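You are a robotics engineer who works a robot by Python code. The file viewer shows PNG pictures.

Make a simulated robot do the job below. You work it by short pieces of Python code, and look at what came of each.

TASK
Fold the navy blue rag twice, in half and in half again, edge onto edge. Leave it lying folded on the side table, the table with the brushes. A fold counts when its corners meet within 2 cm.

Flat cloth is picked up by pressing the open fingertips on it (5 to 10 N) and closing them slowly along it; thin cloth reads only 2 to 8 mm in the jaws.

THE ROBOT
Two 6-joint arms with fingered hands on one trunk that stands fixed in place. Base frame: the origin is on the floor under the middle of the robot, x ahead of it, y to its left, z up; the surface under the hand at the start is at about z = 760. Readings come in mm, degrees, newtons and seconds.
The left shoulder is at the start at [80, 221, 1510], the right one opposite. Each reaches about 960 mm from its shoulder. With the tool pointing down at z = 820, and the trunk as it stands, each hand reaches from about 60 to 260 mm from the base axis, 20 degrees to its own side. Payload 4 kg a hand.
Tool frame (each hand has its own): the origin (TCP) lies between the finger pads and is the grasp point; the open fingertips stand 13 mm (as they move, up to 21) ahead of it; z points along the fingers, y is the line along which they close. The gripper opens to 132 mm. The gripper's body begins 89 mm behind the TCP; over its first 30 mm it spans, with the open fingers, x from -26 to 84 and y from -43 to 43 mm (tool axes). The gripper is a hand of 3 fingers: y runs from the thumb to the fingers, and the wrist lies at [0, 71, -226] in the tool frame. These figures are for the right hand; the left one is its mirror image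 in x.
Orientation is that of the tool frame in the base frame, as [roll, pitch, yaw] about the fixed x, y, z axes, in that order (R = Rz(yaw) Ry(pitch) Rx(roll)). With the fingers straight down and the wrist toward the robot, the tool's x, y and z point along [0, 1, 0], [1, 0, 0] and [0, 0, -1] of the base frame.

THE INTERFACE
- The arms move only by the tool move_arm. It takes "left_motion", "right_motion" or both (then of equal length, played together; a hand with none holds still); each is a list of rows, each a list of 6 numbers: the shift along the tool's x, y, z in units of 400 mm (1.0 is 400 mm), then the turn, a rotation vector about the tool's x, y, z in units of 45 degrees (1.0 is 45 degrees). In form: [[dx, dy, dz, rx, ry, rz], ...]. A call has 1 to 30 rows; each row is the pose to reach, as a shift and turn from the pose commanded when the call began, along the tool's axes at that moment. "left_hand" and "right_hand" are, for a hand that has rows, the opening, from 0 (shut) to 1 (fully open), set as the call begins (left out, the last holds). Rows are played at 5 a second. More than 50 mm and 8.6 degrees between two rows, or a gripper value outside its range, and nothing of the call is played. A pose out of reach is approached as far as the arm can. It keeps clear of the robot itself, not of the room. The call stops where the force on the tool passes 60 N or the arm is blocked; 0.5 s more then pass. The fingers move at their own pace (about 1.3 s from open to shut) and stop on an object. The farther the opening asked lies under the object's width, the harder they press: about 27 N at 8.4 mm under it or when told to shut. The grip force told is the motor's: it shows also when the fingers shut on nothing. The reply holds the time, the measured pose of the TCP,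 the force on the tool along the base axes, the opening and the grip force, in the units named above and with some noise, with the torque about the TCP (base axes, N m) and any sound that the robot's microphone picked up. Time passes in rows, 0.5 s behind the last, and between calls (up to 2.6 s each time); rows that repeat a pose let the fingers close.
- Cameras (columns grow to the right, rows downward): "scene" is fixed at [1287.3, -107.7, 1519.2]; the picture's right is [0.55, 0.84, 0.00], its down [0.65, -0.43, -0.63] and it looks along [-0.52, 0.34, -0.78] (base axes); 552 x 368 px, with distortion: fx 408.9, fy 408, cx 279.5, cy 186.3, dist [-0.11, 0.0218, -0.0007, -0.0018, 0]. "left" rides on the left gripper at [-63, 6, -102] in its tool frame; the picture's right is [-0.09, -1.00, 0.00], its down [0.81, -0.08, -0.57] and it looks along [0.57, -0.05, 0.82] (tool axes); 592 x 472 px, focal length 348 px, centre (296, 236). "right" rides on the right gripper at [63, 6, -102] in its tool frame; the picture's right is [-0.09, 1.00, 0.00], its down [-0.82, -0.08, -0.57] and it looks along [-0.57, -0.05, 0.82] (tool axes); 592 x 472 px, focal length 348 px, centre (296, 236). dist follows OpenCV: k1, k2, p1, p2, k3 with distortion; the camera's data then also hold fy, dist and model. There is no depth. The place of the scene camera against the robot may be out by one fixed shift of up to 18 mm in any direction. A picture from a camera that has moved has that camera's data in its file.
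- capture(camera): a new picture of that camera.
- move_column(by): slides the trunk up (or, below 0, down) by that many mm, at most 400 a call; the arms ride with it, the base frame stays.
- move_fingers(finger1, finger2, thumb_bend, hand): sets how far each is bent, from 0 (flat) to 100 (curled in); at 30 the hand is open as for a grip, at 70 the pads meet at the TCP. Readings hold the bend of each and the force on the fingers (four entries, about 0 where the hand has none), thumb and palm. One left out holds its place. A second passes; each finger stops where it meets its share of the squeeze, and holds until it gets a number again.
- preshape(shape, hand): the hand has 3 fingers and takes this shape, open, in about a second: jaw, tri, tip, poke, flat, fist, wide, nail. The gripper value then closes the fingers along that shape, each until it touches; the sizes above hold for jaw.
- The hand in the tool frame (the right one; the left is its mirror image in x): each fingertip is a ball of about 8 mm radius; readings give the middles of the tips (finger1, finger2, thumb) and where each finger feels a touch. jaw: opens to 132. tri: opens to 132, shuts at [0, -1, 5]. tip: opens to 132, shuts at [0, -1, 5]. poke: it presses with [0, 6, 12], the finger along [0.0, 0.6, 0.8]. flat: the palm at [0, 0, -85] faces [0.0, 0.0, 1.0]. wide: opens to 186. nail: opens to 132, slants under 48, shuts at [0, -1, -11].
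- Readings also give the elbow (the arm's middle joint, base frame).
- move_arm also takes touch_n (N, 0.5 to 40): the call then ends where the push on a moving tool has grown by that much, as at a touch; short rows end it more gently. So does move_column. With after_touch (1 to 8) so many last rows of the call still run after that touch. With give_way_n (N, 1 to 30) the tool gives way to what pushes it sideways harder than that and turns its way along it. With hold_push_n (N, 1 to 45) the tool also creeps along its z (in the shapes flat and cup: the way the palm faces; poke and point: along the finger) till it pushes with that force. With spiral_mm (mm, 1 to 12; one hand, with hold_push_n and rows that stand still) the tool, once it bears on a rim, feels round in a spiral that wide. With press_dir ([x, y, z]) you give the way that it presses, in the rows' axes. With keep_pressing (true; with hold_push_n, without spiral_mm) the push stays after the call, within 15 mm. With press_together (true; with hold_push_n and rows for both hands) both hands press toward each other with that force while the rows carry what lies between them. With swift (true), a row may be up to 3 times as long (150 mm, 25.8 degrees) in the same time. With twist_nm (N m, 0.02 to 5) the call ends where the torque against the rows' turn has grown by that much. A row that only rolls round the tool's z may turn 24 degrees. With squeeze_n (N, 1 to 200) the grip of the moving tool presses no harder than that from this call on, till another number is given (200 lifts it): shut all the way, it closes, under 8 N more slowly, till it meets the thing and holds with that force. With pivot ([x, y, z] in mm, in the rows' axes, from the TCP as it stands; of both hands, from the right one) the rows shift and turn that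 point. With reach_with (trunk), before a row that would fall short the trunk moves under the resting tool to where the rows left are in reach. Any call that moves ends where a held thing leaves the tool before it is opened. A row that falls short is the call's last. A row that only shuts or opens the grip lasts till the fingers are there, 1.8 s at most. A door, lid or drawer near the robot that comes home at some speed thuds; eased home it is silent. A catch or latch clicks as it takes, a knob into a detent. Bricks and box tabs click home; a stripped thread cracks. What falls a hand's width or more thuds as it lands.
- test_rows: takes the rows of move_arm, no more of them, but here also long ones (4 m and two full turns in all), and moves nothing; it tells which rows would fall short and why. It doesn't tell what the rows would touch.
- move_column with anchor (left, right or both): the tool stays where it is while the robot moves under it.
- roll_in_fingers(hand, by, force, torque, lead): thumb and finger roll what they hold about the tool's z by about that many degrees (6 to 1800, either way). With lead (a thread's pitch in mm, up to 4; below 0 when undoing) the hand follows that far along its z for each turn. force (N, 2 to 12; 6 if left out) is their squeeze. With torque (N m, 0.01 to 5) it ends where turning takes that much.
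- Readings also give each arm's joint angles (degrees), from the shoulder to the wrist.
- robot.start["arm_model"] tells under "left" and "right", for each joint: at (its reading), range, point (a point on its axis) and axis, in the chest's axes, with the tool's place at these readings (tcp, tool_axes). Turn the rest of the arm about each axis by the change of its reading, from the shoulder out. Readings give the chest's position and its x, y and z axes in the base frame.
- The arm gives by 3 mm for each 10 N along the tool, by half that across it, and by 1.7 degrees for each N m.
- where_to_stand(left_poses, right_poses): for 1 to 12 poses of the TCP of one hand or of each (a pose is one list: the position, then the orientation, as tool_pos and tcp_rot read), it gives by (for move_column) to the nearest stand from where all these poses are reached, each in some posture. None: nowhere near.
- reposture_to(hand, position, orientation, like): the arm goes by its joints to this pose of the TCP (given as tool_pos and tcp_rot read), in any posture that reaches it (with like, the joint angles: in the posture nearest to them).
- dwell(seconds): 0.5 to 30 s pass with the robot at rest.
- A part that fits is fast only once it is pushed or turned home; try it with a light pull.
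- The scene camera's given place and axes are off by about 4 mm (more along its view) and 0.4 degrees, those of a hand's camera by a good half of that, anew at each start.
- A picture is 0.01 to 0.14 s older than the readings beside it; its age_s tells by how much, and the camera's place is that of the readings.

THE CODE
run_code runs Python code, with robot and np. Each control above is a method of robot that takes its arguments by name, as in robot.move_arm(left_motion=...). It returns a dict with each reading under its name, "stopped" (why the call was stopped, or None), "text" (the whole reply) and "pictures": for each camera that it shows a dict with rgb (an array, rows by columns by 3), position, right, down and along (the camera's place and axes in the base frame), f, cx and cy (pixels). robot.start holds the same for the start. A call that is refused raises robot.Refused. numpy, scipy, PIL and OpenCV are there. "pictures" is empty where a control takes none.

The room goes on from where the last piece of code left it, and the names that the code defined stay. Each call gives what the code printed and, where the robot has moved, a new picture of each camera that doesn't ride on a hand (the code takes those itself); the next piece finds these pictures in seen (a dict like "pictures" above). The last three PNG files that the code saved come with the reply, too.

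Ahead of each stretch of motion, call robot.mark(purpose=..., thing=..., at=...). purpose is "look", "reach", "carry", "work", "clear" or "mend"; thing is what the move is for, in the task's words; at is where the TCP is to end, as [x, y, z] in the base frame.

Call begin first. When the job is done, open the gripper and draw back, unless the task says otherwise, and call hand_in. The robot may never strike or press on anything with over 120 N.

Request:
begin()

```text
The code runs in /workdir/runs/start0.
t: 0.0
left_tool_pos: [565.2, 395.1, 890.1]
left_tcp_rot: [-180.0, 0.1, 89.9]
left_contact_force: [0.8, 0.4, -0.1]
left_moment: [0.02, 0.01, -0.03]
left_grip_width: 131.9
left_finger_force: 0.1
left_shape: jaw
left_bend: [30.0, 30.0, 30.0]
left_finger forces: [0.0, 0.1, 0.0, 0.0, 0.1, 0.0]
left_fingertips: [[-12.4, 74.7, 5.2], [12.2, 73.3, 5.1], [0.3, -74.8, 4.2]]
left_joint angles: [17.4, 36.2, 0.0, 41.3, -12.3, -115.6, -18.9]
left_elbow: [320.3, 297.6, 1230.7]
right_tool_pos: [671.3, -123.7, 1005.2]
right_tcp_rot: [-179.9, 0.0, 90.0]
right_contact_force: [0.3, -0.3, 0.1]
right_moment: [0.0, 0.01, 0.02]
right_grip_width: 132.3
right_finger_force: 0.0
right_shape: jaw
right_bend: [30.0, 30.0, 30.0]
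right_finger forces: [0.1, 0.0, 0.0, 0.1, 0.1, 0.1]
right_fingertips: [[12.2, 73.8, 5.1], [-12.4, 73.7, 4.7], [0.1, -75.0, 3.7]]
right_joint angles: [-8.3, 59.6, 0.0, 16.4, 5.9, -115.4, 8.9]
right_elbow: [421.9, -168.8, 1352.7]
trunk travel left (down, up): [-762.0, 78.0]
chest position: [4.9, 1.0, 1510.1]
chest axes: [[1.0, 0.0002, -0.0038], [-0.0002, 1.0, -0.0008], [0.0038, 0.0008, 1.0]]
at 0 s; pictures: scene
```

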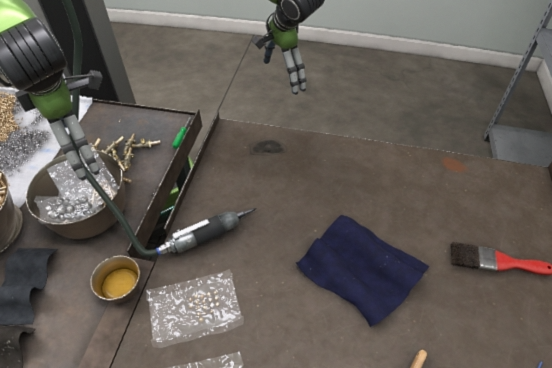

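```python
from PIL import Image
import cv2
print(robot.start.keys())
for k,v in robot.start.items():
    if k not in ('pictures','text'): print(k,v)
pics={}
for c in ['scene','left','right']:
    r=robot.capture(camera=c)
    p=r['pictures'][c]; pics[c]=p
    print(c,{k:v for k,v in p.items() if k!='rgb'})
    im=Image.fromarray(p['rgb']); im=im.resize((im.width*2,im.height*2),Image.LANCZOS); im.save(f'{c}0.png')
```

```text
dict_keys(['stopped', 'text', 't', 'left_tool_pos', 'left_tcp_rot', 'left_contact_force', 'left_moment', 'left_grip_width', 'left_finger_force', 'left_shape', 'left_bend', 'left_finger forces', 'left_fingertips', 'left_joint angles', 'left_elbow', 'right_tool_pos', 'right_tcp_rot', 'right_contact_force', 'right_moment', 'right_grip_width', 'right_finger_force', 'right_shape', 'right_bend', 'right_finger forces', 'right_fingertips', 'right_joint angles', 'right_elbow', 'trunk travel left (down, up)', 'chest position', 'chest axes', 'pictures', 'arm_model'])
stopped None
t 0.0
left_tool_pos [565.2, 395.1, 890.1]
left_tcp_rot [-180.0, 0.1, 89.9]
left_contact_force [0.8, 0.4, -0.1]
left_moment [0.02, 0.01, -0.03]
left_grip_width 131.9
left_finger_force 0.1
left_shape jaw
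left_bend [30.0, 30.0, 30.0]
left_finger forces [0.0, 0.1, 0.0, 0.0, 0.1, 0.0]
left_fingertips [[-12.4, 74.7, 5.2], [12.2, 73.3, 5.1], [0.3, -74.8, 4.2]]
left_joint angles [17.4, 36.2, 0.0, 41.3, -12.3, -115.6, -18.9]
left_elbow [320.3, 297.6, 1230.7]
right_tool_pos [671.3, -123.7, 1005.2]
right_tcp_rot [-179.9, 0.0, 90.0]
right_contact_force [0.3, -0.3, 0.1]
right_moment [0.0, 0.01, 0.02]
right_grip_width 132.3
right_finger_force 0.0
right_shape jaw
right_bend [30.0, 30.0, 30.0]
right_finger forces [0.1, 0.0, 0.0, 0.1, 0.1, 0.1]
right_fingertips [[12.2, 73.8, 5.1], [-12.4, 73.7, 4.7], [0.1, -75.0, 3.7]]
right_joint angles [-8.3, 59.6, 0.0, 16.4, 5.9, -115.4, 8.9]
right_elbow [421.9, -168.8, 1352.7]
trunk travel left (down, up) [-762.0, 78.0]
chest position [4.9, 1.0, 1510.1]
chest axes [[1.0, 0.0002, -0.0038], [-0.0002, 1.0, -0.0008], [0.0038, 0.0008, 1.0]]
arm_model {'left': {'at': [17.38, 36.19, 0.0, 41.35, -12.27, -115.56, -18.87], 'range': [[-107.0, 107.0], [-66.0, 124.0], [0.0, 0.0], [2.0, 147.0], [-164.0, 164.0], [-115.0, 115.0], [-172.0, 172.0]], 'point': [[73.9, 219.6, 104.2], [74.3, 219.7, 0.6], [138.0, 239.6, -89.9], [315.9, 295.2, -278.7], [410.3, 324.7, -339.0], [627.2, 392.6, -388.3], [582.5, 392.7, -442.2]], 'axis': [[-0.0038, -0.0008, 1.0], [0.2988, -0.9543, 0.0004], [0.0, 0.0, 0.0], [0.2988, -0.9543, 0.0004], [-0.9326, -0.2919, 0.2121], [0.249, -0.9461, -0.2073], [0.6379, -0.0008, 0.7701]], 'slides': [False, False, False, False, False, False, False], 'tcp': [557.9, 392.8, -614.3], 'tool_axes': [[0.0001, 1.0, 0.001], [1.0, -0.0001, 0.0063], [0.0063, 0.001, -1.0]]}, 'right': {'at': [-8.33, 59.57, 0.0, 16.38, 5.89, -115.43, 8.94], 'range': [[-107.0, 107.0], [-66.0, 124.0], [0.0, 0.0], [2.0, 147.0], [-164.0, 164.0], [-115.0, 115.0], [-172.0, 172.0]], 'point':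 [[73.9, -222.1, 103.9], [74.3, -222.0, 0.3], [170.5, -207.9, -56.3], [413.8, -172.2, -155.6], [510.0, -158.1, -218.6], [733.4, -125.4, -274.2], [688.8, -125.4, -328.0]], 'axis': [[0.0038, 0.0008, -1.0], [0.1449, -0.9894, -0.0002], [0.0, 0.0, 0.0], [0.1449, -0.9894, -0.0002], [0.9608, 0.1408, -0.2389], [0.1199, -0.9877, -0.0999], [-0.6383, 0.0004, -0.7698]], 'slides': [False, False, False, False, False, False, False], 'tcp': [664.0, -125.3, -500.2], 'tool_axes': [[-0.0002, 1.0, 0.0007], [1.0, 0.0002, 0.0058], [0.0058, 0.0007, -1.0]]}}
scene {'position': array([1287.3, -107.7, 1519.2]), 'right': array([0.548 , 0.8365, 0.    ]), 'down': array([ 0.6518, -0.427 , -0.6268]), 'along': array([-0.5243,  0.3435, -0.7792]), 'f': 408.9, 'cx': 279.5, 'cy': 186.3, 'fy': 408.0, 'dist': array([-0.11  ,  0.0218, -0.0007, -0.0018,  0.    ]), 'model': 'radial', 'age_s': 0.053}
left {'position': array([571.4, 330.6, 992.3]), 'right': array([-0.9957, -0.0929,  0.0011]), 'down': array([-0.0753,  0.8145,  0.5753]), 'along': array([-0.0544,  0.5727, -0.8179]), 'f': 348.5, 'cx': 296.0, 'cy': 236.0, 'age_s': 0.03}
right {'position': array([ 678.9,  -59.3, 1105.3]), 'right': array([ 0.9957, -0.0922, -0.0015]), 'down': array([-0.0745, -0.8145,  0.5755]), 'along': array([-0.0542, -0.5729, -0.8179]), 'f': 348.5, 'cx': 296.0, 'cy': 236.0, 'age_s': 0.041}
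at 0 s; pictures: scene0.png, left0.png, right0.png
```

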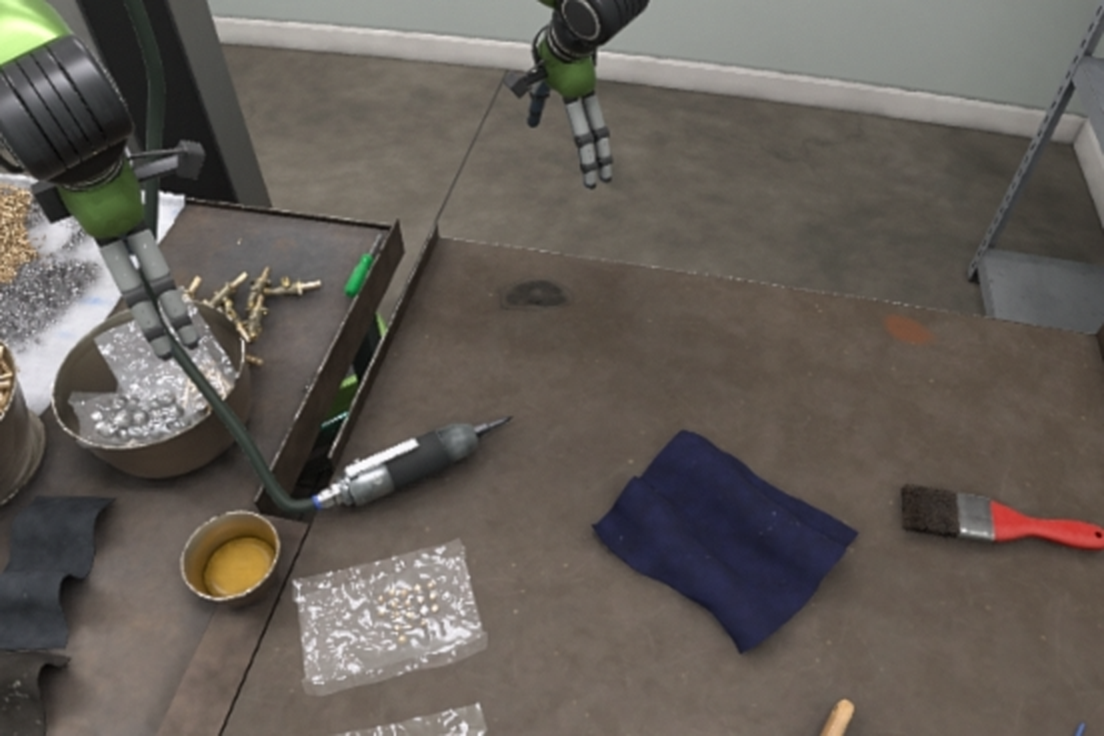

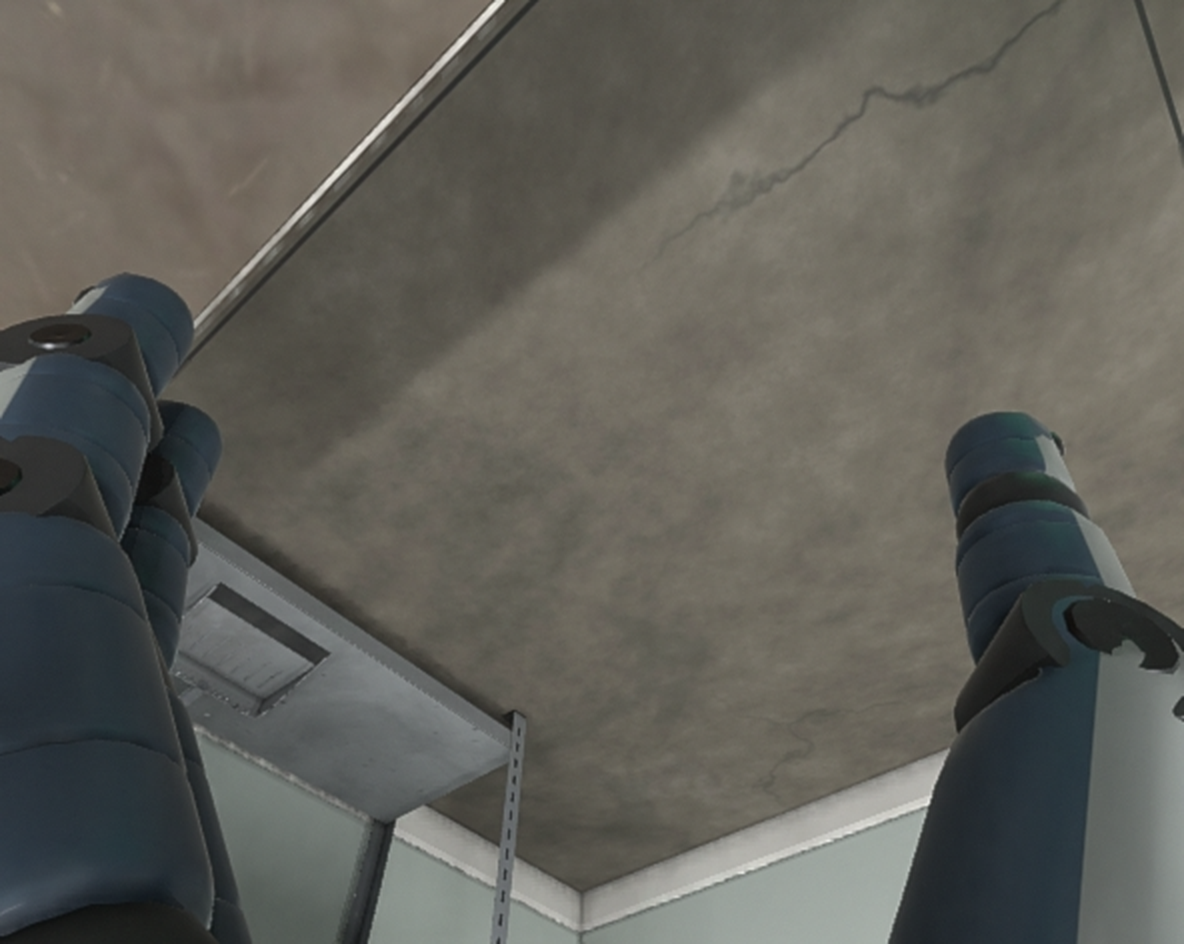

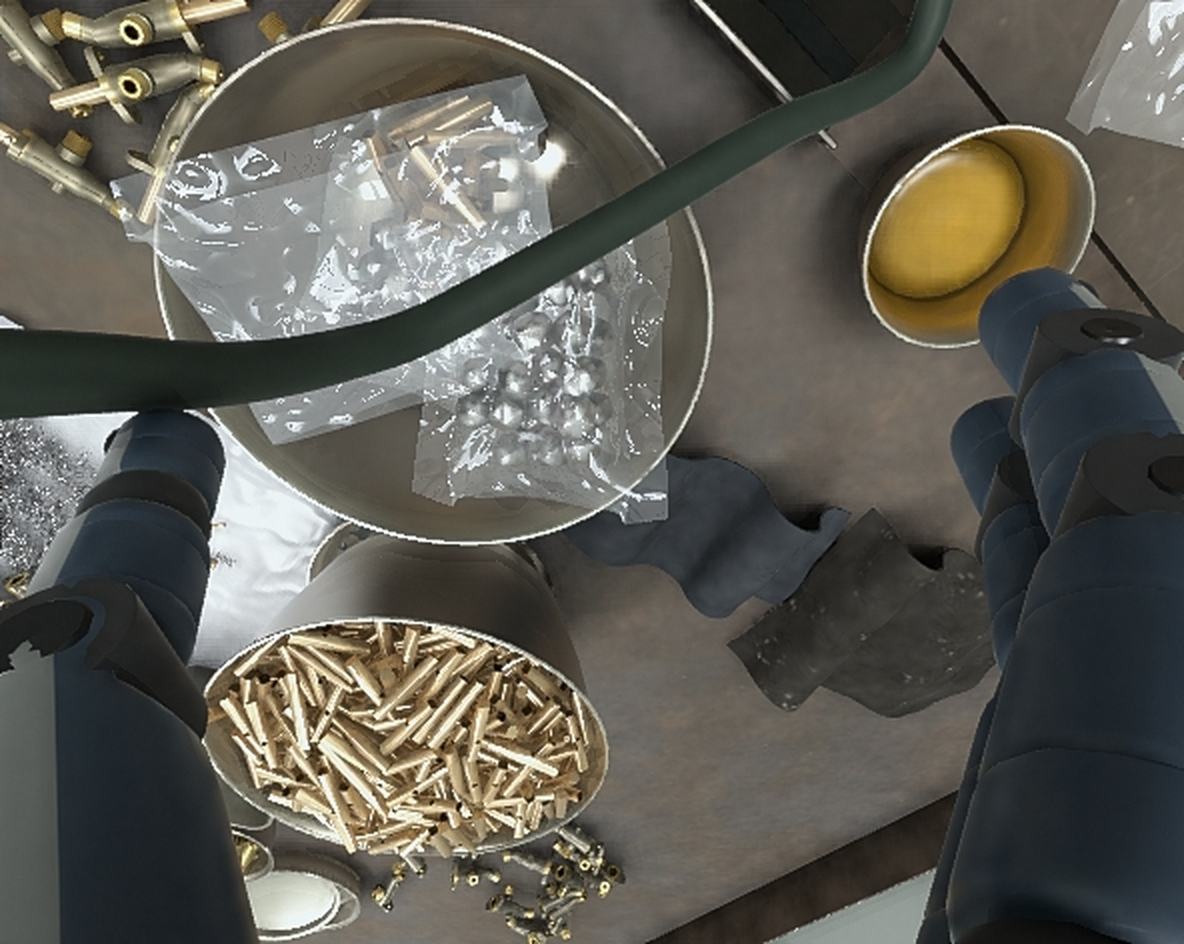

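```python
from scipy.spatial.transform import Rotation as Rot
def ray(p,u,v):
    fx=p['f']; fy=p.get('fy',fx)
    if 'dist' in p:
        K=np.array([[fx,0,p['cx']],[0,fy,p['cy']],[0,0,1.]])
        x,y=cv2.undistortPoints(np.array([[[u,v]]],float),K,np.array(p['dist']))[0,0]
    else: x,y=(u-p['cx'])/fx,(v-p['cy'])/fy
    d=x*np.array(p['right'])+y*np.array(p['down'])+np.array(p['along'])
    return np.array(p['position']),d/np.linalg.norm(d)
def onz(p,u,v,z):
    o,d=ray(p,u,v); return o+d*(z-o[2])/d[2]
def proj(p,P):
    P=np.atleast_2d(np.array(P,float))-p['position']
    x=P@p['right']/(P@p['along']); y=P@p['down']/(P@p['along'])
    if 'dist' in p:
        k1,k2,p1,p2,k3=p['dist']; r2=x*x+y*y; s=1+k1*r2+k2*r2**2+k3*r2**3
        x,y=x*s+2*p1*x*y+p2*(r2+2*x*x), y*s+p1*(r2+2*y*y)+2*p2*x*y
    return np.c_[p['f']*x+p['cx'],p.get('fy',p['f'])*y+p['cy']]
def crop(p,box,s,name,gain=1.0,gamma=1.0):
    a=p['rgb'].astype(float)/255
    a=np.clip(gain*a**gamma,0,1)
    im=Image.fromarray((a*255).astype(np.uint8)).crop(box); im=im.resize((im.width*s,im.height*s),Image.BICUBIC); im.save(name)
def avg(c,n=6):
    ps=[robot.capture(camera=c)['pictures'][c] for i in range(n)]
    p=dict(ps[-1]); p['rgb']=np.mean([q['rgb'].astype(float) for q in ps],0).round().astype(np.uint8); return p
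S0=avg('scene',8)
crop(S0,(280,200,445,340),7,'rag0.png',1.3,0.7)
for n,(u,v) in dict(A=(342.5,215),B=(428.5,266.5),C=(371.5,326),D=(296.5,263),brush=(451,252),tab1=(219,119),tab2=(548,166),wood=(422,351),tip=(256,208),bag=(243,322)).items():
    print(n,onz(S0,u,v,760).round(0))
def topview(p,z,x0,x1,y0,y1,s,name,gain=1.3,gamma=0.7,grid=50):
    # picture: up=+x, left=+y
    xs=np.arange(x1,x0,-1/s); ys=np.arange(y1,y0,-1/s)
    X,Y=np.meshgrid(xs,ys,indexing='ij')
    uv=proj(p,np.c_[X.ravel(),Y.ravel(),np.full(X.size,z)]).astype(np.float32)
    im=cv2.remap(p['rgb'],uv[:,0].reshape(X.shape),uv[:,1].reshape(X.shape),cv2.INTER_CUBIC)
    im=(np.clip(gain*(im/255.)**gamma,0,1)*255).astype(np.uint8).copy()
    if grid:
        ov=im.copy()
        for x in np.arange(np.ceil(x0/grid)*grid,x1,grid):
            r=int((x1-x)*s); cv2.line(ov,(0,r),(im.shape[1],r),(255,255,0),1); cv2.putText(im,str(int(x)),(2,r-2),0,0.45,(255,255,0),1);cv2.putText(ov,str(int(x)),(2,r-2),0,0.45,(255,255,0),1)
        for y in np.arange(np.ceil(y0/grid)*grid,y1,grid):
            c=int((y1-y)*s); cv2.line(ov,(c,0),(c,im.shape[0]),(255,255,0),1); cv2.putText(im,str(int(y)),(c+2,12),0,0.45,(255,255,0),1);cv2.putText(ov,str(int(y)),(c+2,12),0,0.45,(255,255,0),1)
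        im=cv2.addWeighted(im,0.75,ov,0.25,0)
    if name: Image.fromarray(im).save(name)
    return im
_=topview(S0,760,400,1300,-200,900,1,'top0.png',grid=100)
```

```text
A [925. 301. 760.]
B [1128.  370.  760.]
C [1158.  186.  760.]
D [967. 144. 760.]
brush [1132.  437.  760.]
tab1 [485. 218. 760.]
tab2 [1105.  853.  760.]
wood [1248.  233.  760.]
tip [800. 147. 760.]
bag [1016.  -13.  760.]
at 0 s; pictures: rag0.png, top0.png
```

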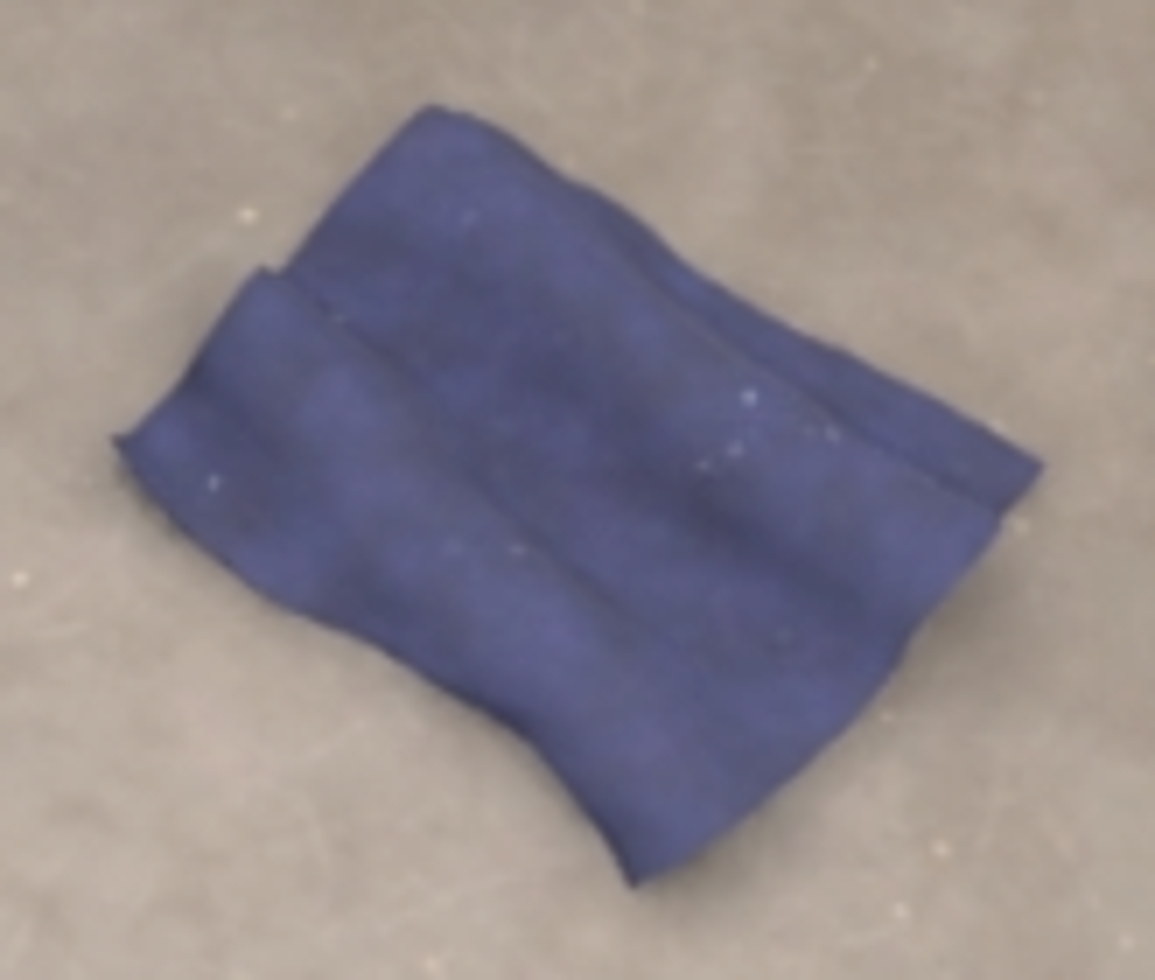

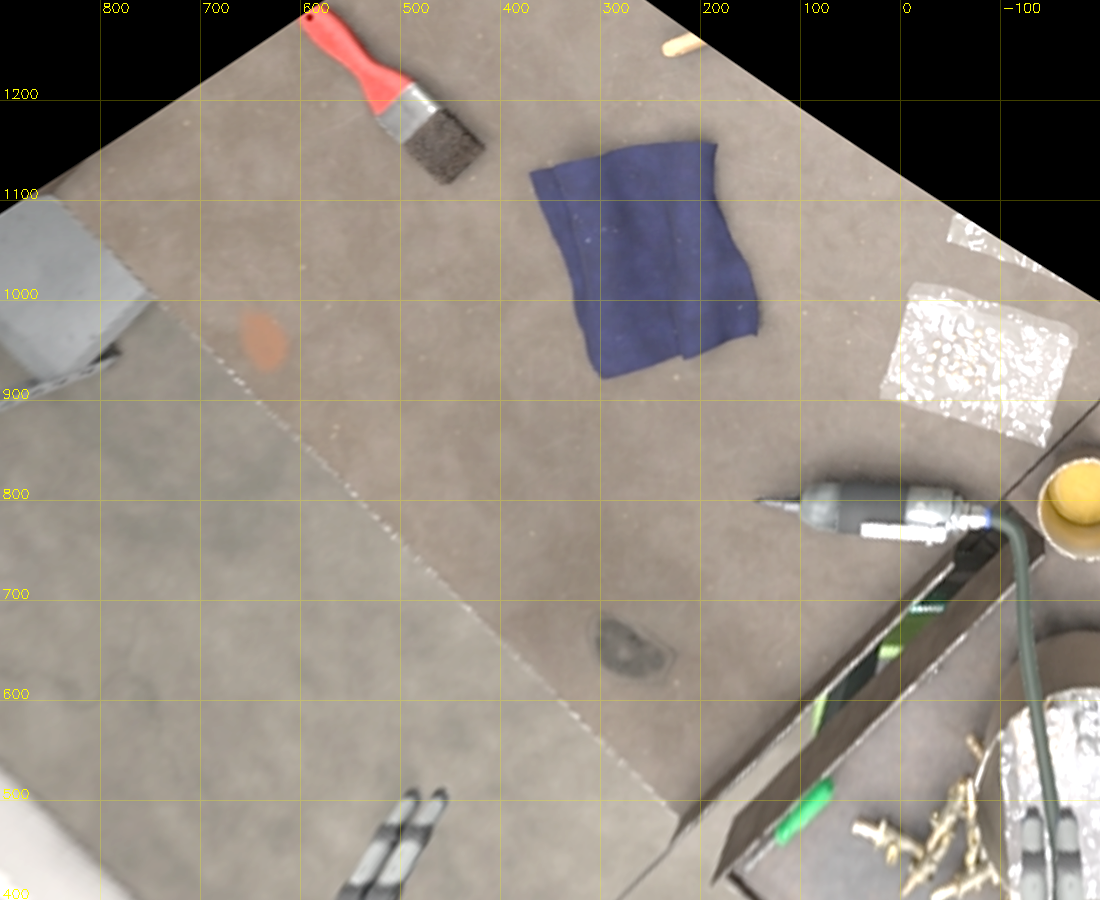

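```python
print(proj(S0,[[639,383,885],[639,407,885],[490,395,885],[745,-112,1000],[745,-136,1000]]))
L0=avg('left',4); R0=avg('right',4)
def tri(obs):
    A=np.zeros((3,3)); b=np.zeros(3); rs=[]
    for p,u,v in obs:
        o,d=ray(p,u,v); M=np.eye(3)-np.outer(d,d); A+=M; b+=M@o; rs.append((o,M))
    X=np.linalg.solve(A,b); return X.round(1),[round(float(np.linalg.norm(M@(X-o))),1) for o,M in rs]
# table edge: left camera and scene camera
for z in [650,700,730,760,790,820]:
    a,b=onz(S0,219,119,z),onz(S0,548,166,z)
    n=np.cross(b-a,[0,0,1]); n/=np.linalg.norm(n)
    print(z,[round((onz(L0,u,v,z)-a)@n,1) for u,v in [(248,0),(100,160),(252,2)]], onz(L0,248,0,z).round(),onz(L0,100,160,z).round())
crop(S0,(60,230,260,368),5,'a.png'); crop(R0,(400,0,592,200),5,'b.png')
_=topview(R0,760,500,1100,-500,100,1.5,'c.png',grid=100)
```

```text
[[301.83197152  91.4153145 ]
 [309.69278859  88.15038892]
 [273.30453287  60.86039675]
 [103.80349584 170.98614844]
 [ 90.37060528 176.86165984]]
650 [np.float64(119.8), np.float64(121.4), np.float64(116.8)] [609. 340. 650.] [761. 493. 650.]
700 [np.float64(64.1), np.float64(65.4), np.float64(61.4)] [604. 339. 700.] [733. 469. 700.]
730 [np.float64(30.6), np.float64(31.8), np.float64(28.2)] [600. 338. 730.] [716. 455. 730.]
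760 [np.float64(-2.9), np.float64(-1.8), np.float64(-5.0)] [597. 337. 760.] [700. 441. 760.]
790 [np.float64(-36.3), np.float64(-35.4), np.float64(-38.1)] [594. 336. 790.] [683. 426. 790.]
820 [np.float64(-69.8), np.float64(-69.0), np.float64(-71.3)] [590. 335. 820.] [667. 412. 820.]
at 0 s; pictures: a.png, b.png, c.png
```

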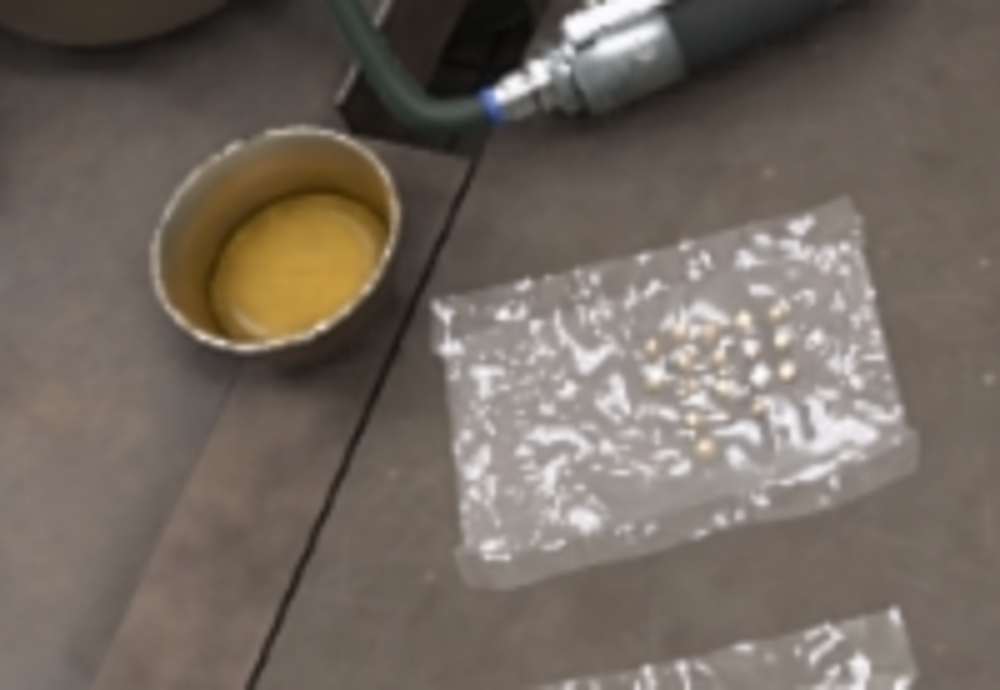

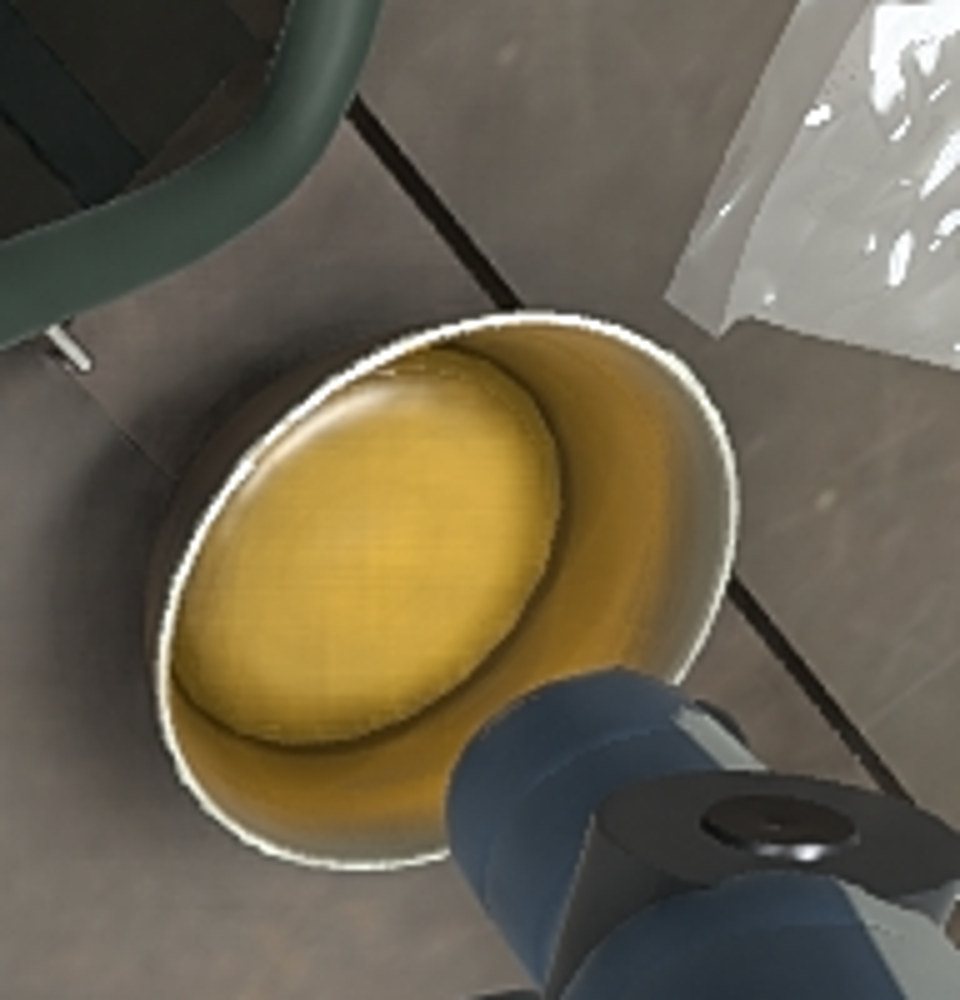

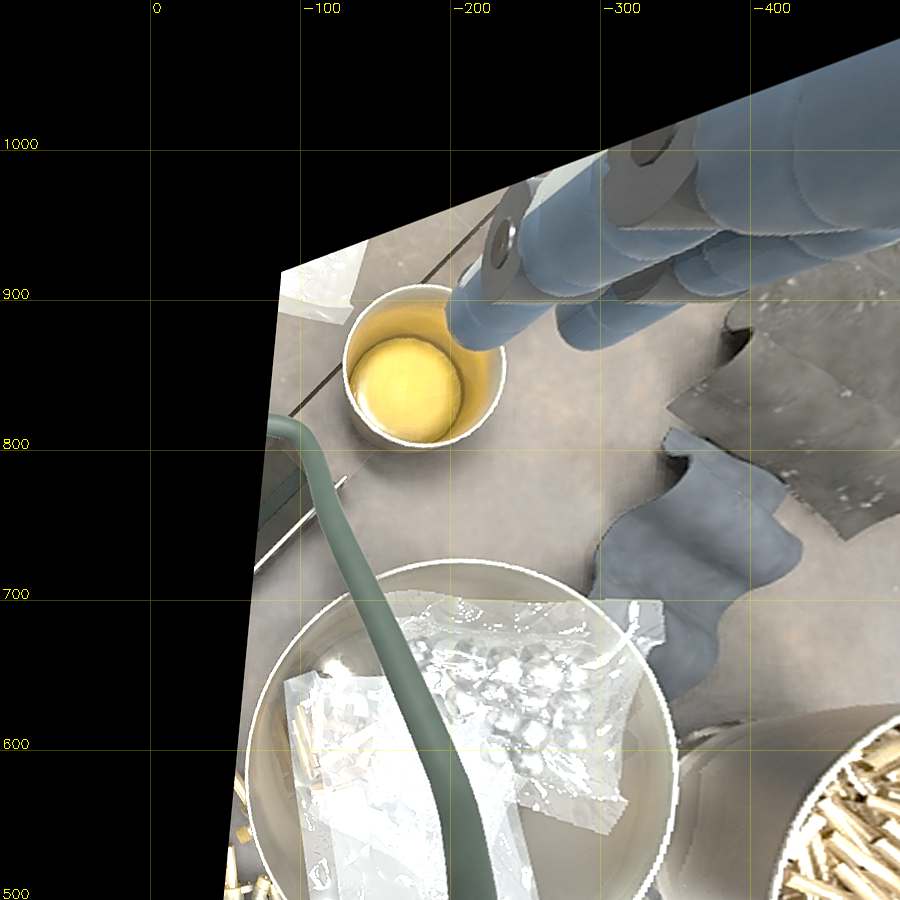

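```python
AM=robot.start['arm_model']
def fk(side,q,full=False):
    m=AM[side]; R=np.eye(3); t=np.zeros(3); pts=[]
    for i in range(7):
        a=np.array(m['axis'][i]); p=np.array(m['point'][i])
        pts.append(R@p+t)
        if np.linalg.norm(a)<0.5: continue
        Ri=Rot.from_rotvec(a/np.linalg.norm(a)*np.radians(q[i]-m['at'][i])).as_matrix()
        t=R@(p-Ri@p)+t; R=R@Ri
    P=R@np.array(m['tcp'])+t; Rt=R@np.array(m['tool_axes']).T
    return (P,Rt,np.array(pts)) if full else (P,Rt)
for e in [2,10,20,30,41.35]:
    q=list(AM['left']['at']); q[3]=e
    P,Rt,pts=fk('left',q,True); print(e,np.linalg.norm(pts[5]-pts[1]))
def eul(R): return Rot.from_matrix(R).as_euler('xyz',degrees=True)
def Rm(e): return Rot.from_euler('xyz',e,degrees=True).as_matrix()
def ori(yaw,tilt=0,az=0):
    # yaw: azimuth of tool y (thumb->fingers); tilt: fingers lean toward azimuth az
    y=np.array([np.cos(np.radians(yaw)),np.sin(np.radians(yaw)),0]); z=np.array([0,0,-1.]); R=np.c_[np.cross(y,z),y,z]
    ax=np.array([np.sin(np.radians(az)),-np.cos(np.radians(az)),0])
    return Rot.from_rotvec(ax*np.radians(tilt)).as_matrix()@R
print(ori(0),ori(0,30,0)[:,2])
for yaw in [0,90,-90,180]:
  for tilt in [0,20,35,50,65]:
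    row=[]
    for x in [700,750,800,850,900,950,1000,1050]:
        r=robot.where_to_stand(left_poses=[[x,280,775,*eul(ori(yaw,tilt,4))]])
        row.append(r.get('by'))
    print(yaw,tilt,row)
print(r)
```

```text
2 718.2392152581324
10 720.91495131948
20 719.3309131953856
30 712.2838132727757
41.35 697.7363613858748
[[ 0.  1.  0.]
 [ 1.  0.  0.]
 [ 0.  0. -1.]] [ 0.5        0.        -0.8660254]
0 0 [None, None, None, None, None, None, None, None]
0 20 [-200.0, None, None, None, None, None, None, None]
0 35 [-200.0, -300.0, -300.0, None, None, None, None, None]
0 50 [-300.0, -400.0, -400.0, -500.0, None, None, None, None]
0 65 [-300.0, -300.0, -400.0, -500.0, -500.0, None, None, None]
90 0 [-300.0, None, None, None, None, None, None, None]
90 20 [-400.0, -500.0, -500.0, None, None, None, None, None]
90 35 [-300.0, -400.0, -500.0, -500.0, None, None, None, None]
90 50 [-300.0, -400.0, -500.0, -500.0, -500.0, None, None, None]
90 65 [-300.0, -400.0, -400.0, -600.0, -600.0, -600.0, None, None]
-90 0 [-400.0, -500.0, None, None, None, None, None, None]
-90 20 [-400.0, -500.0, -500.0, None, None, None, None, None]
-90 35 [-300.0, -400.0, -500.0, -500.0, None, None, None, None]
-90 50 [-300.0, -300.0, -500.0, -600.0, -600.0, None, None, None]
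-90 65 [-300.0, -300.0, -400.0, -600.0, -600.0, -600.0, None, None]
180 0 [-200.0, -200.0, None, None, None, None, None, None]
180 20 [-300.0, -300.0, -300.0, -300.0, None, None, None, None]
180 35 [-300.0, -300.0, -400.0, -500.0, -500.0, -600.0, None, None]
180 50 [-300.0, -300.0, -400.0, -500.0, -600.0, -600.0, None, None]
180 65 [-300.0, -400.0, -400.0, -500.0, -700.0, -700.0, None, None]
{'stopped': None, 'text': 'by: None', 'by': None, 'pictures': {}}
at 0 s; pictures: scene
```

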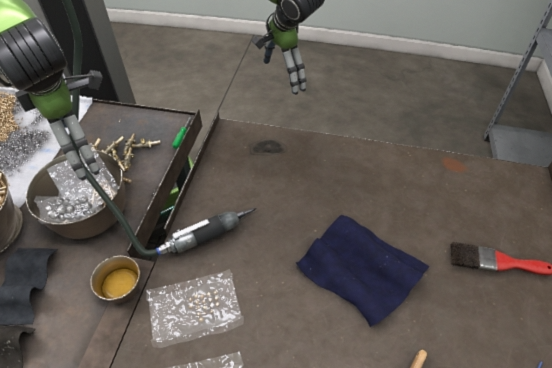

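```python
crop(S0,(0,0,200,270),4,'a.png',1.4,0.7); crop(S0,(240,0,340,110),9,'b.png',1.2,0.8)
crop(R0,(0,0,592,472),2,'c.png',1.2,0.7)
for u,v in [(135,103),(105,0),(120,100),(92,0),(60,0)]:
    o,d=ray(S0,u,v); print((u,v),[(o+d*(x-o[0])/d[0]).round() for x in (200,100,0,-100)])
for u,v in [(198,112),(92,100),(130,252),(199,130)]:
    print((u,v),[onz(S0,u,v,z).round() for z in (760,800,830)])
```

```text
(135, 103) [array([200.,  60., 695.]), array([100.,  75., 619.]), array([  0.,  90., 543.]), array([-100.,  106.,  468.])]
(105, 0) [array([ 200.,   69., 1034.]), array([100.,  85., 989.]), array([  0., 102., 944.]), array([-100.,  118.,  900.])]
(120, 100) [array([200.,  19., 726.]), array([100.,  31., 653.]), array([ -0.,  42., 580.]), array([-100.,   54.,  507.])]
(92, 0) [array([ 200.,   38., 1043.]), array([ 100.,   51., 1000.]), array([  0.,  65., 956.]), array([-100.,   78.,  912.])]
(60, 0) [array([ 200.,  -35., 1066.]), array([ 100.,  -29., 1025.]), array([  0., -22., 983.]), array([-100.,  -15.,  941.])]
(198, 112) [array([426., 183., 760.]), array([471., 167., 800.]), array([505., 156., 830.])]
(92, 100) [array([197., -57., 760.]), array([255., -60., 800.]), array([298., -62., 830.])]
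(130, 252) [array([ 753., -140.,  760.]), array([ 781., -138.,  800.]), array([ 802., -137.,  830.])]
(199, 130) [array([494., 152., 760.]), array([536., 139., 800.]), array([567., 128., 830.])]
at 0 s; pictures: a.png, b.png, c.png
```

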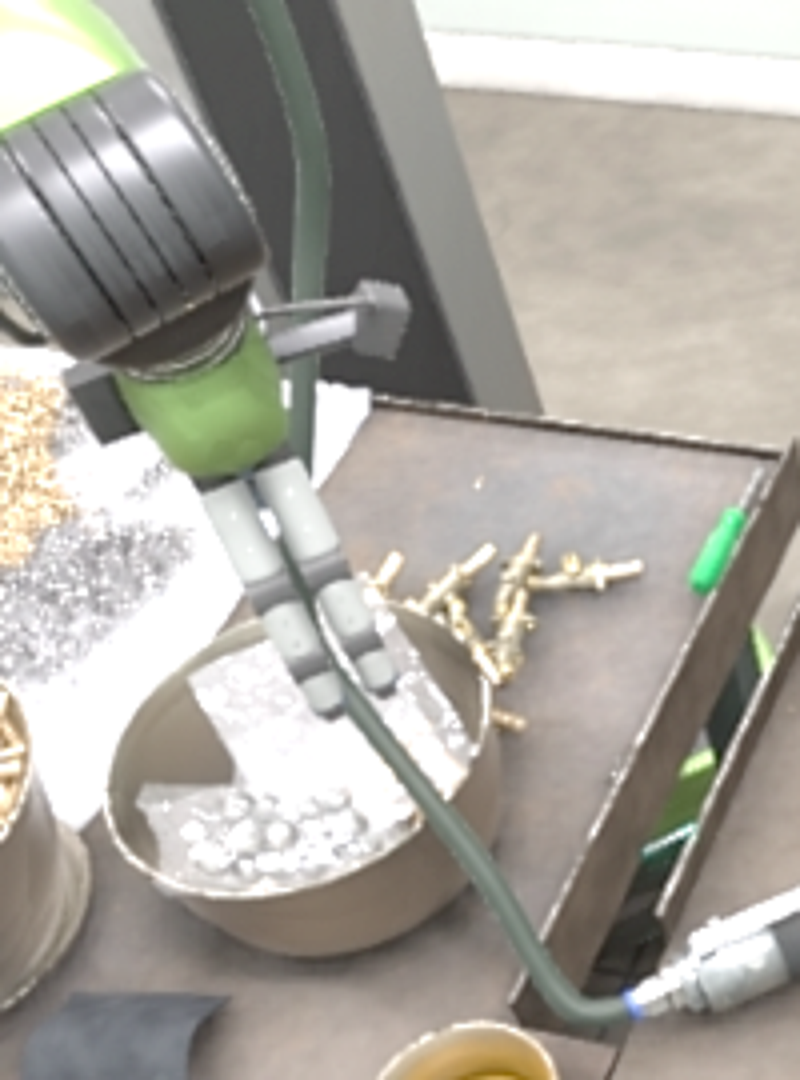

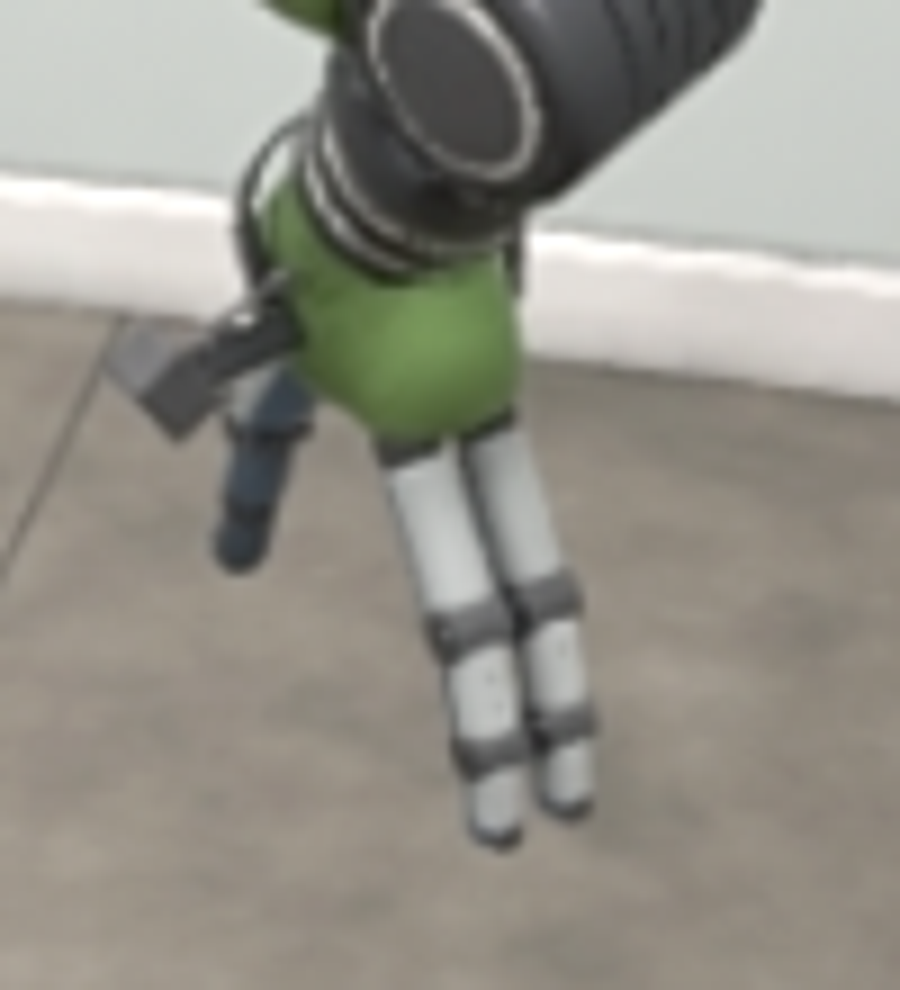

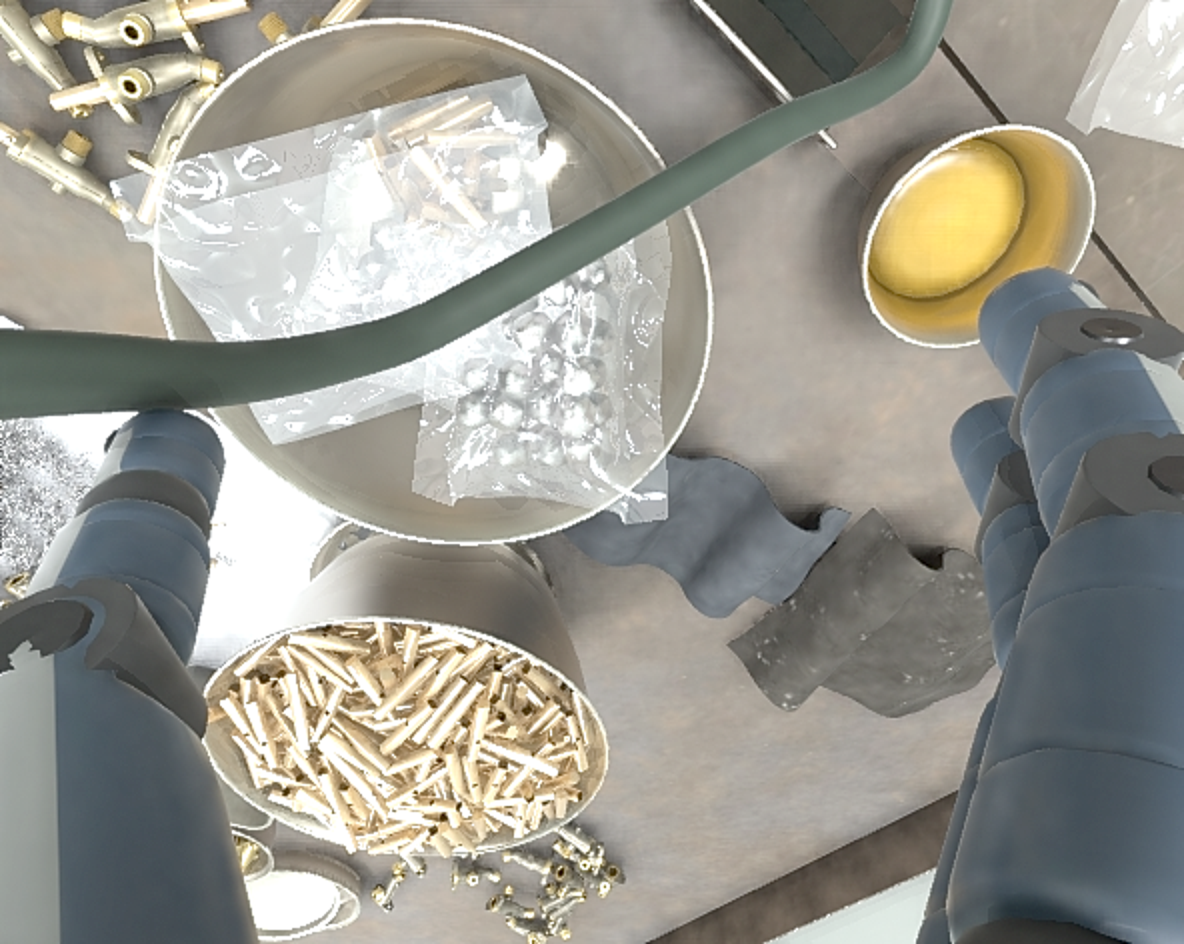

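```python
from scipy.optimize import least_squares
st=robot.start
def tips(r,side):
    return np.array(r[side+'_tool_pos'])+np.array(r[side+'_fingertips'])@Rm(r[side+'_tcp_rot']).T
tl,tr=tips(st,'left'),tips(st,'right')
CAL=[(tl[0],(294.7,90.8)),(tl[1],(302.3,87.5)),(tl[2],(266.2,60.4)),(tr[0],(94,168.25)),(tr[1],(80.75,173.75))]
# common points scene<->right hand camera
COM=[((60+433/5-.5,230+300/5-.5),R0,(400+690/5-.5,318/5-.5)),((60+392/5-.5,230+473/5-.5),R0,(400+826/5-.5,497/5-.5)),((642/4-.5,567/4-.5),None,None)]
def adj(p,x):
    q=dict(p); R=Rot.from_rotvec(x[3:6]).as_matrix()
    q['position']=np.array(p['position'])+x[:3]
    for k in('right','down','along'): q[k]=R@np.array(p[k])
    return q
def res(x):
    q=adj(S0,x); r=[]
    for P,uv in CAL: r+=list((proj(q,P)[0]-uv)/0.6)
    for uv,p2,uv2 in COM[1:2]:
        r+=list((onz(q,*uv,x[6])-onz(p2,*uv2,x[6]))[:2]/3)
    a,b=onz(q,219,119,x[6]),onz(q,548,166,x[6]); n=np.cross(b-a,[0,0,1]); n/=np.linalg.norm(n)
    r+=[(onz(L0,u,v,x[6])-a)@n/4 for u,v in [(248,0),(100,160)]]
    r+=list(x[:3]/12)+list(x[3:6]/np.radians(0.3))+[(x[6]-760)/10]
    return np.array(r)
sol=least_squares(res,np.r_[np.zeros(6),760]); XS=sol.x; print(XS[:3],np.degrees(XS[3:6]),XS[6],sol.fun.round(1))
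S=adj(S0,XS)
for n,(u,v) in dict(A=(341.5,214.5),B=(428.5,266),C=(370,326),D=(295.8,262.3),tab1=(219,119),tab2=(548,166)).items(): print(n,onz(S,u,v,762).round(0))
print('tip',onz(S,256,208,775))
hs=np.array([(625,1005),(585,1008),(555,985),(500,900),(450,830),(400,765),(350,700),(310,620),(290,560),(297,470),(300,400),(306,300),(312,200),(300,110),(265,0)])/4-.5
hr=np.array([(935,0),(915,50),(880,82),(780,125),(680,185),(560,255),(420,330),(330,357),(200,375),(100,372),(0,372)])/2-.5
from scipy.interpolate import interp1d
hsd=interp1d(np.arange(len(hs)),hs,axis=0)(np.linspace(0,len(hs)-1,400))
for u,v in hr:
    c=[(tri([(S,*a),(R0,u,v)])) for a in hsd]
    e=np.array([k[1][0] for k in c]); 
    idx=[i for i in range(1,399) if e[i]<=e[i-1] and e[i]<e[i+1] and e[i]<8]
    print((u,v),[(c[i][0],c[i][1][0]) for i in idx[:4]])
for a in hs[8:]:
    o,d=ray(S,*a); print(a,[(o+d*(x-o[0])/d[0]).round() for x in (600,550,500,400)])
```

```text
[13.18796928  9.37764893 -2.90338305] [ 0.35782459  0.03377621 -0.01568978] 758.5398318560314 [-0.5  0.3 -0.2 -0.2  0.8 -0.6  0.4  0.  -0.7  0.4  0.  -1.3 -0.1  0.4
  1.1  0.8 -0.2  1.2  0.1 -0.1 -0.1]
A [936. 313. 762.]
B [1141.  384.  762.]
C [1169.  197.  762.]
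D [979. 157. 762.]
tab1 [500. 232. 762.]
tab2 [1118.  869.  762.]
tip [823.51576458 155.8349937  775.        ]
(np.float64(467.0), np.float64(-0.5)) [(array([ 654.7,  -56.1, 1165.7]), 0.0), (array([ 641.7,  -50.5, 1198.9]), 3.7), (array([ 640. ,  -50.2, 1203. ]), 3.8), (array([ 637.9,  -49.8, 1208.4]), 3.9)]
(np.float64(457.0), np.float64(24.5)) [(array([802.9, -92.5, 784.3]), 0.1), (array([ 649.1,  -51.3, 1182.5]), 0.0)]
(np.float64(439.5), np.float64(40.5)) [(array([ 789. , -101.9,  789.2]), 0.0), (array([ 645.2,  -46.6, 1201.9]), 0.3), (array([ 643.8,  -46.1, 1206.1]), 0.4), (array([ 642.3,  -45.7, 1210.2]), 0.5)]
(np.float64(389.5), np.float64(62.0)) [(array([ 744.2, -109.1,  816.5]), 0.0), (array([ 656.4,  -45.2, 1203.5]), 2.8), (array([ 655.4,  -44.6, 1207.8]), 3.0), (array([ 654.4,  -44.1, 1212.1]), 3.2)]
(np.float64(339.5), np.float64(92.0)) [(array([ 702.8, -117.9,  855.1]), 0.1), (array([ 668.2,  -42.5, 1206.4]), 6.8)]
(np.float64(279.5), np.float64(127.0)) [(array([ 661.8, -127.9,  887.9]), 0.2)]
(np.float64(209.5), np.float64(164.5)) [(array([ 624.4, -132.2,  926.8]), 0.1)]
(np.float64(164.5), np.float64(178.0)) [(array([ 605.3, -130.2,  944.4]), 0.0)]
(np.float64(99.5), np.float64(187.0)) [(array([ 591.4, -118.1,  975.4]), 0.0)]
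(np.float64(49.5), np.float64(185.5)) [(array([ 583.2, -109.1,  990. ]), 0.1)]
(np.float64(-0.5), np.float64(185.5)) [(array([ 578.2, -101.9, 1003.4]), 0.1)]
[ 72.  139.5] [array([ 600., -128.,  960.]), array([ 550., -130.,  920.]), array([ 500., -132.,  880.]), array([ 400., -137.,  801.])]
[ 73.75 117.  ] [array([ 600., -106., 1008.]), array([ 550., -107.,  972.]), array([ 500., -107.,  935.]), array([ 400., -108.,  863.])]
[74.5 99.5] [array([ 600.,  -91., 1044.]), array([ 550.,  -91., 1010.]), array([500., -90., 976.]), array([400., -89., 909.])]
[76.  74.5] [array([ 600.,  -71., 1091.]), array([ 550.,  -69., 1061.]), array([ 500.,  -67., 1031.]), array([400., -63., 970.])]
[77.5 49.5] [array([ 600.,  -53., 1136.]), array([ 550.,  -49., 1109.]), array([ 500.,  -46., 1082.]), array([ 400.,  -39., 1027.])]
[74.5 27. ] [array([ 600.,  -44., 1176.]), array([ 550.,  -40., 1152.]), array([ 500.,  -36., 1127.]), array([ 400.,  -28., 1079.])]
[65.75 -0.5 ] [array([ 600.,  -41., 1224.]), array([ 550.,  -37., 1203.]), array([ 500.,  -33., 1182.]), array([ 400.,  -25., 1140.])]
at 0 s; pictures: none, as the robot has not moved
```

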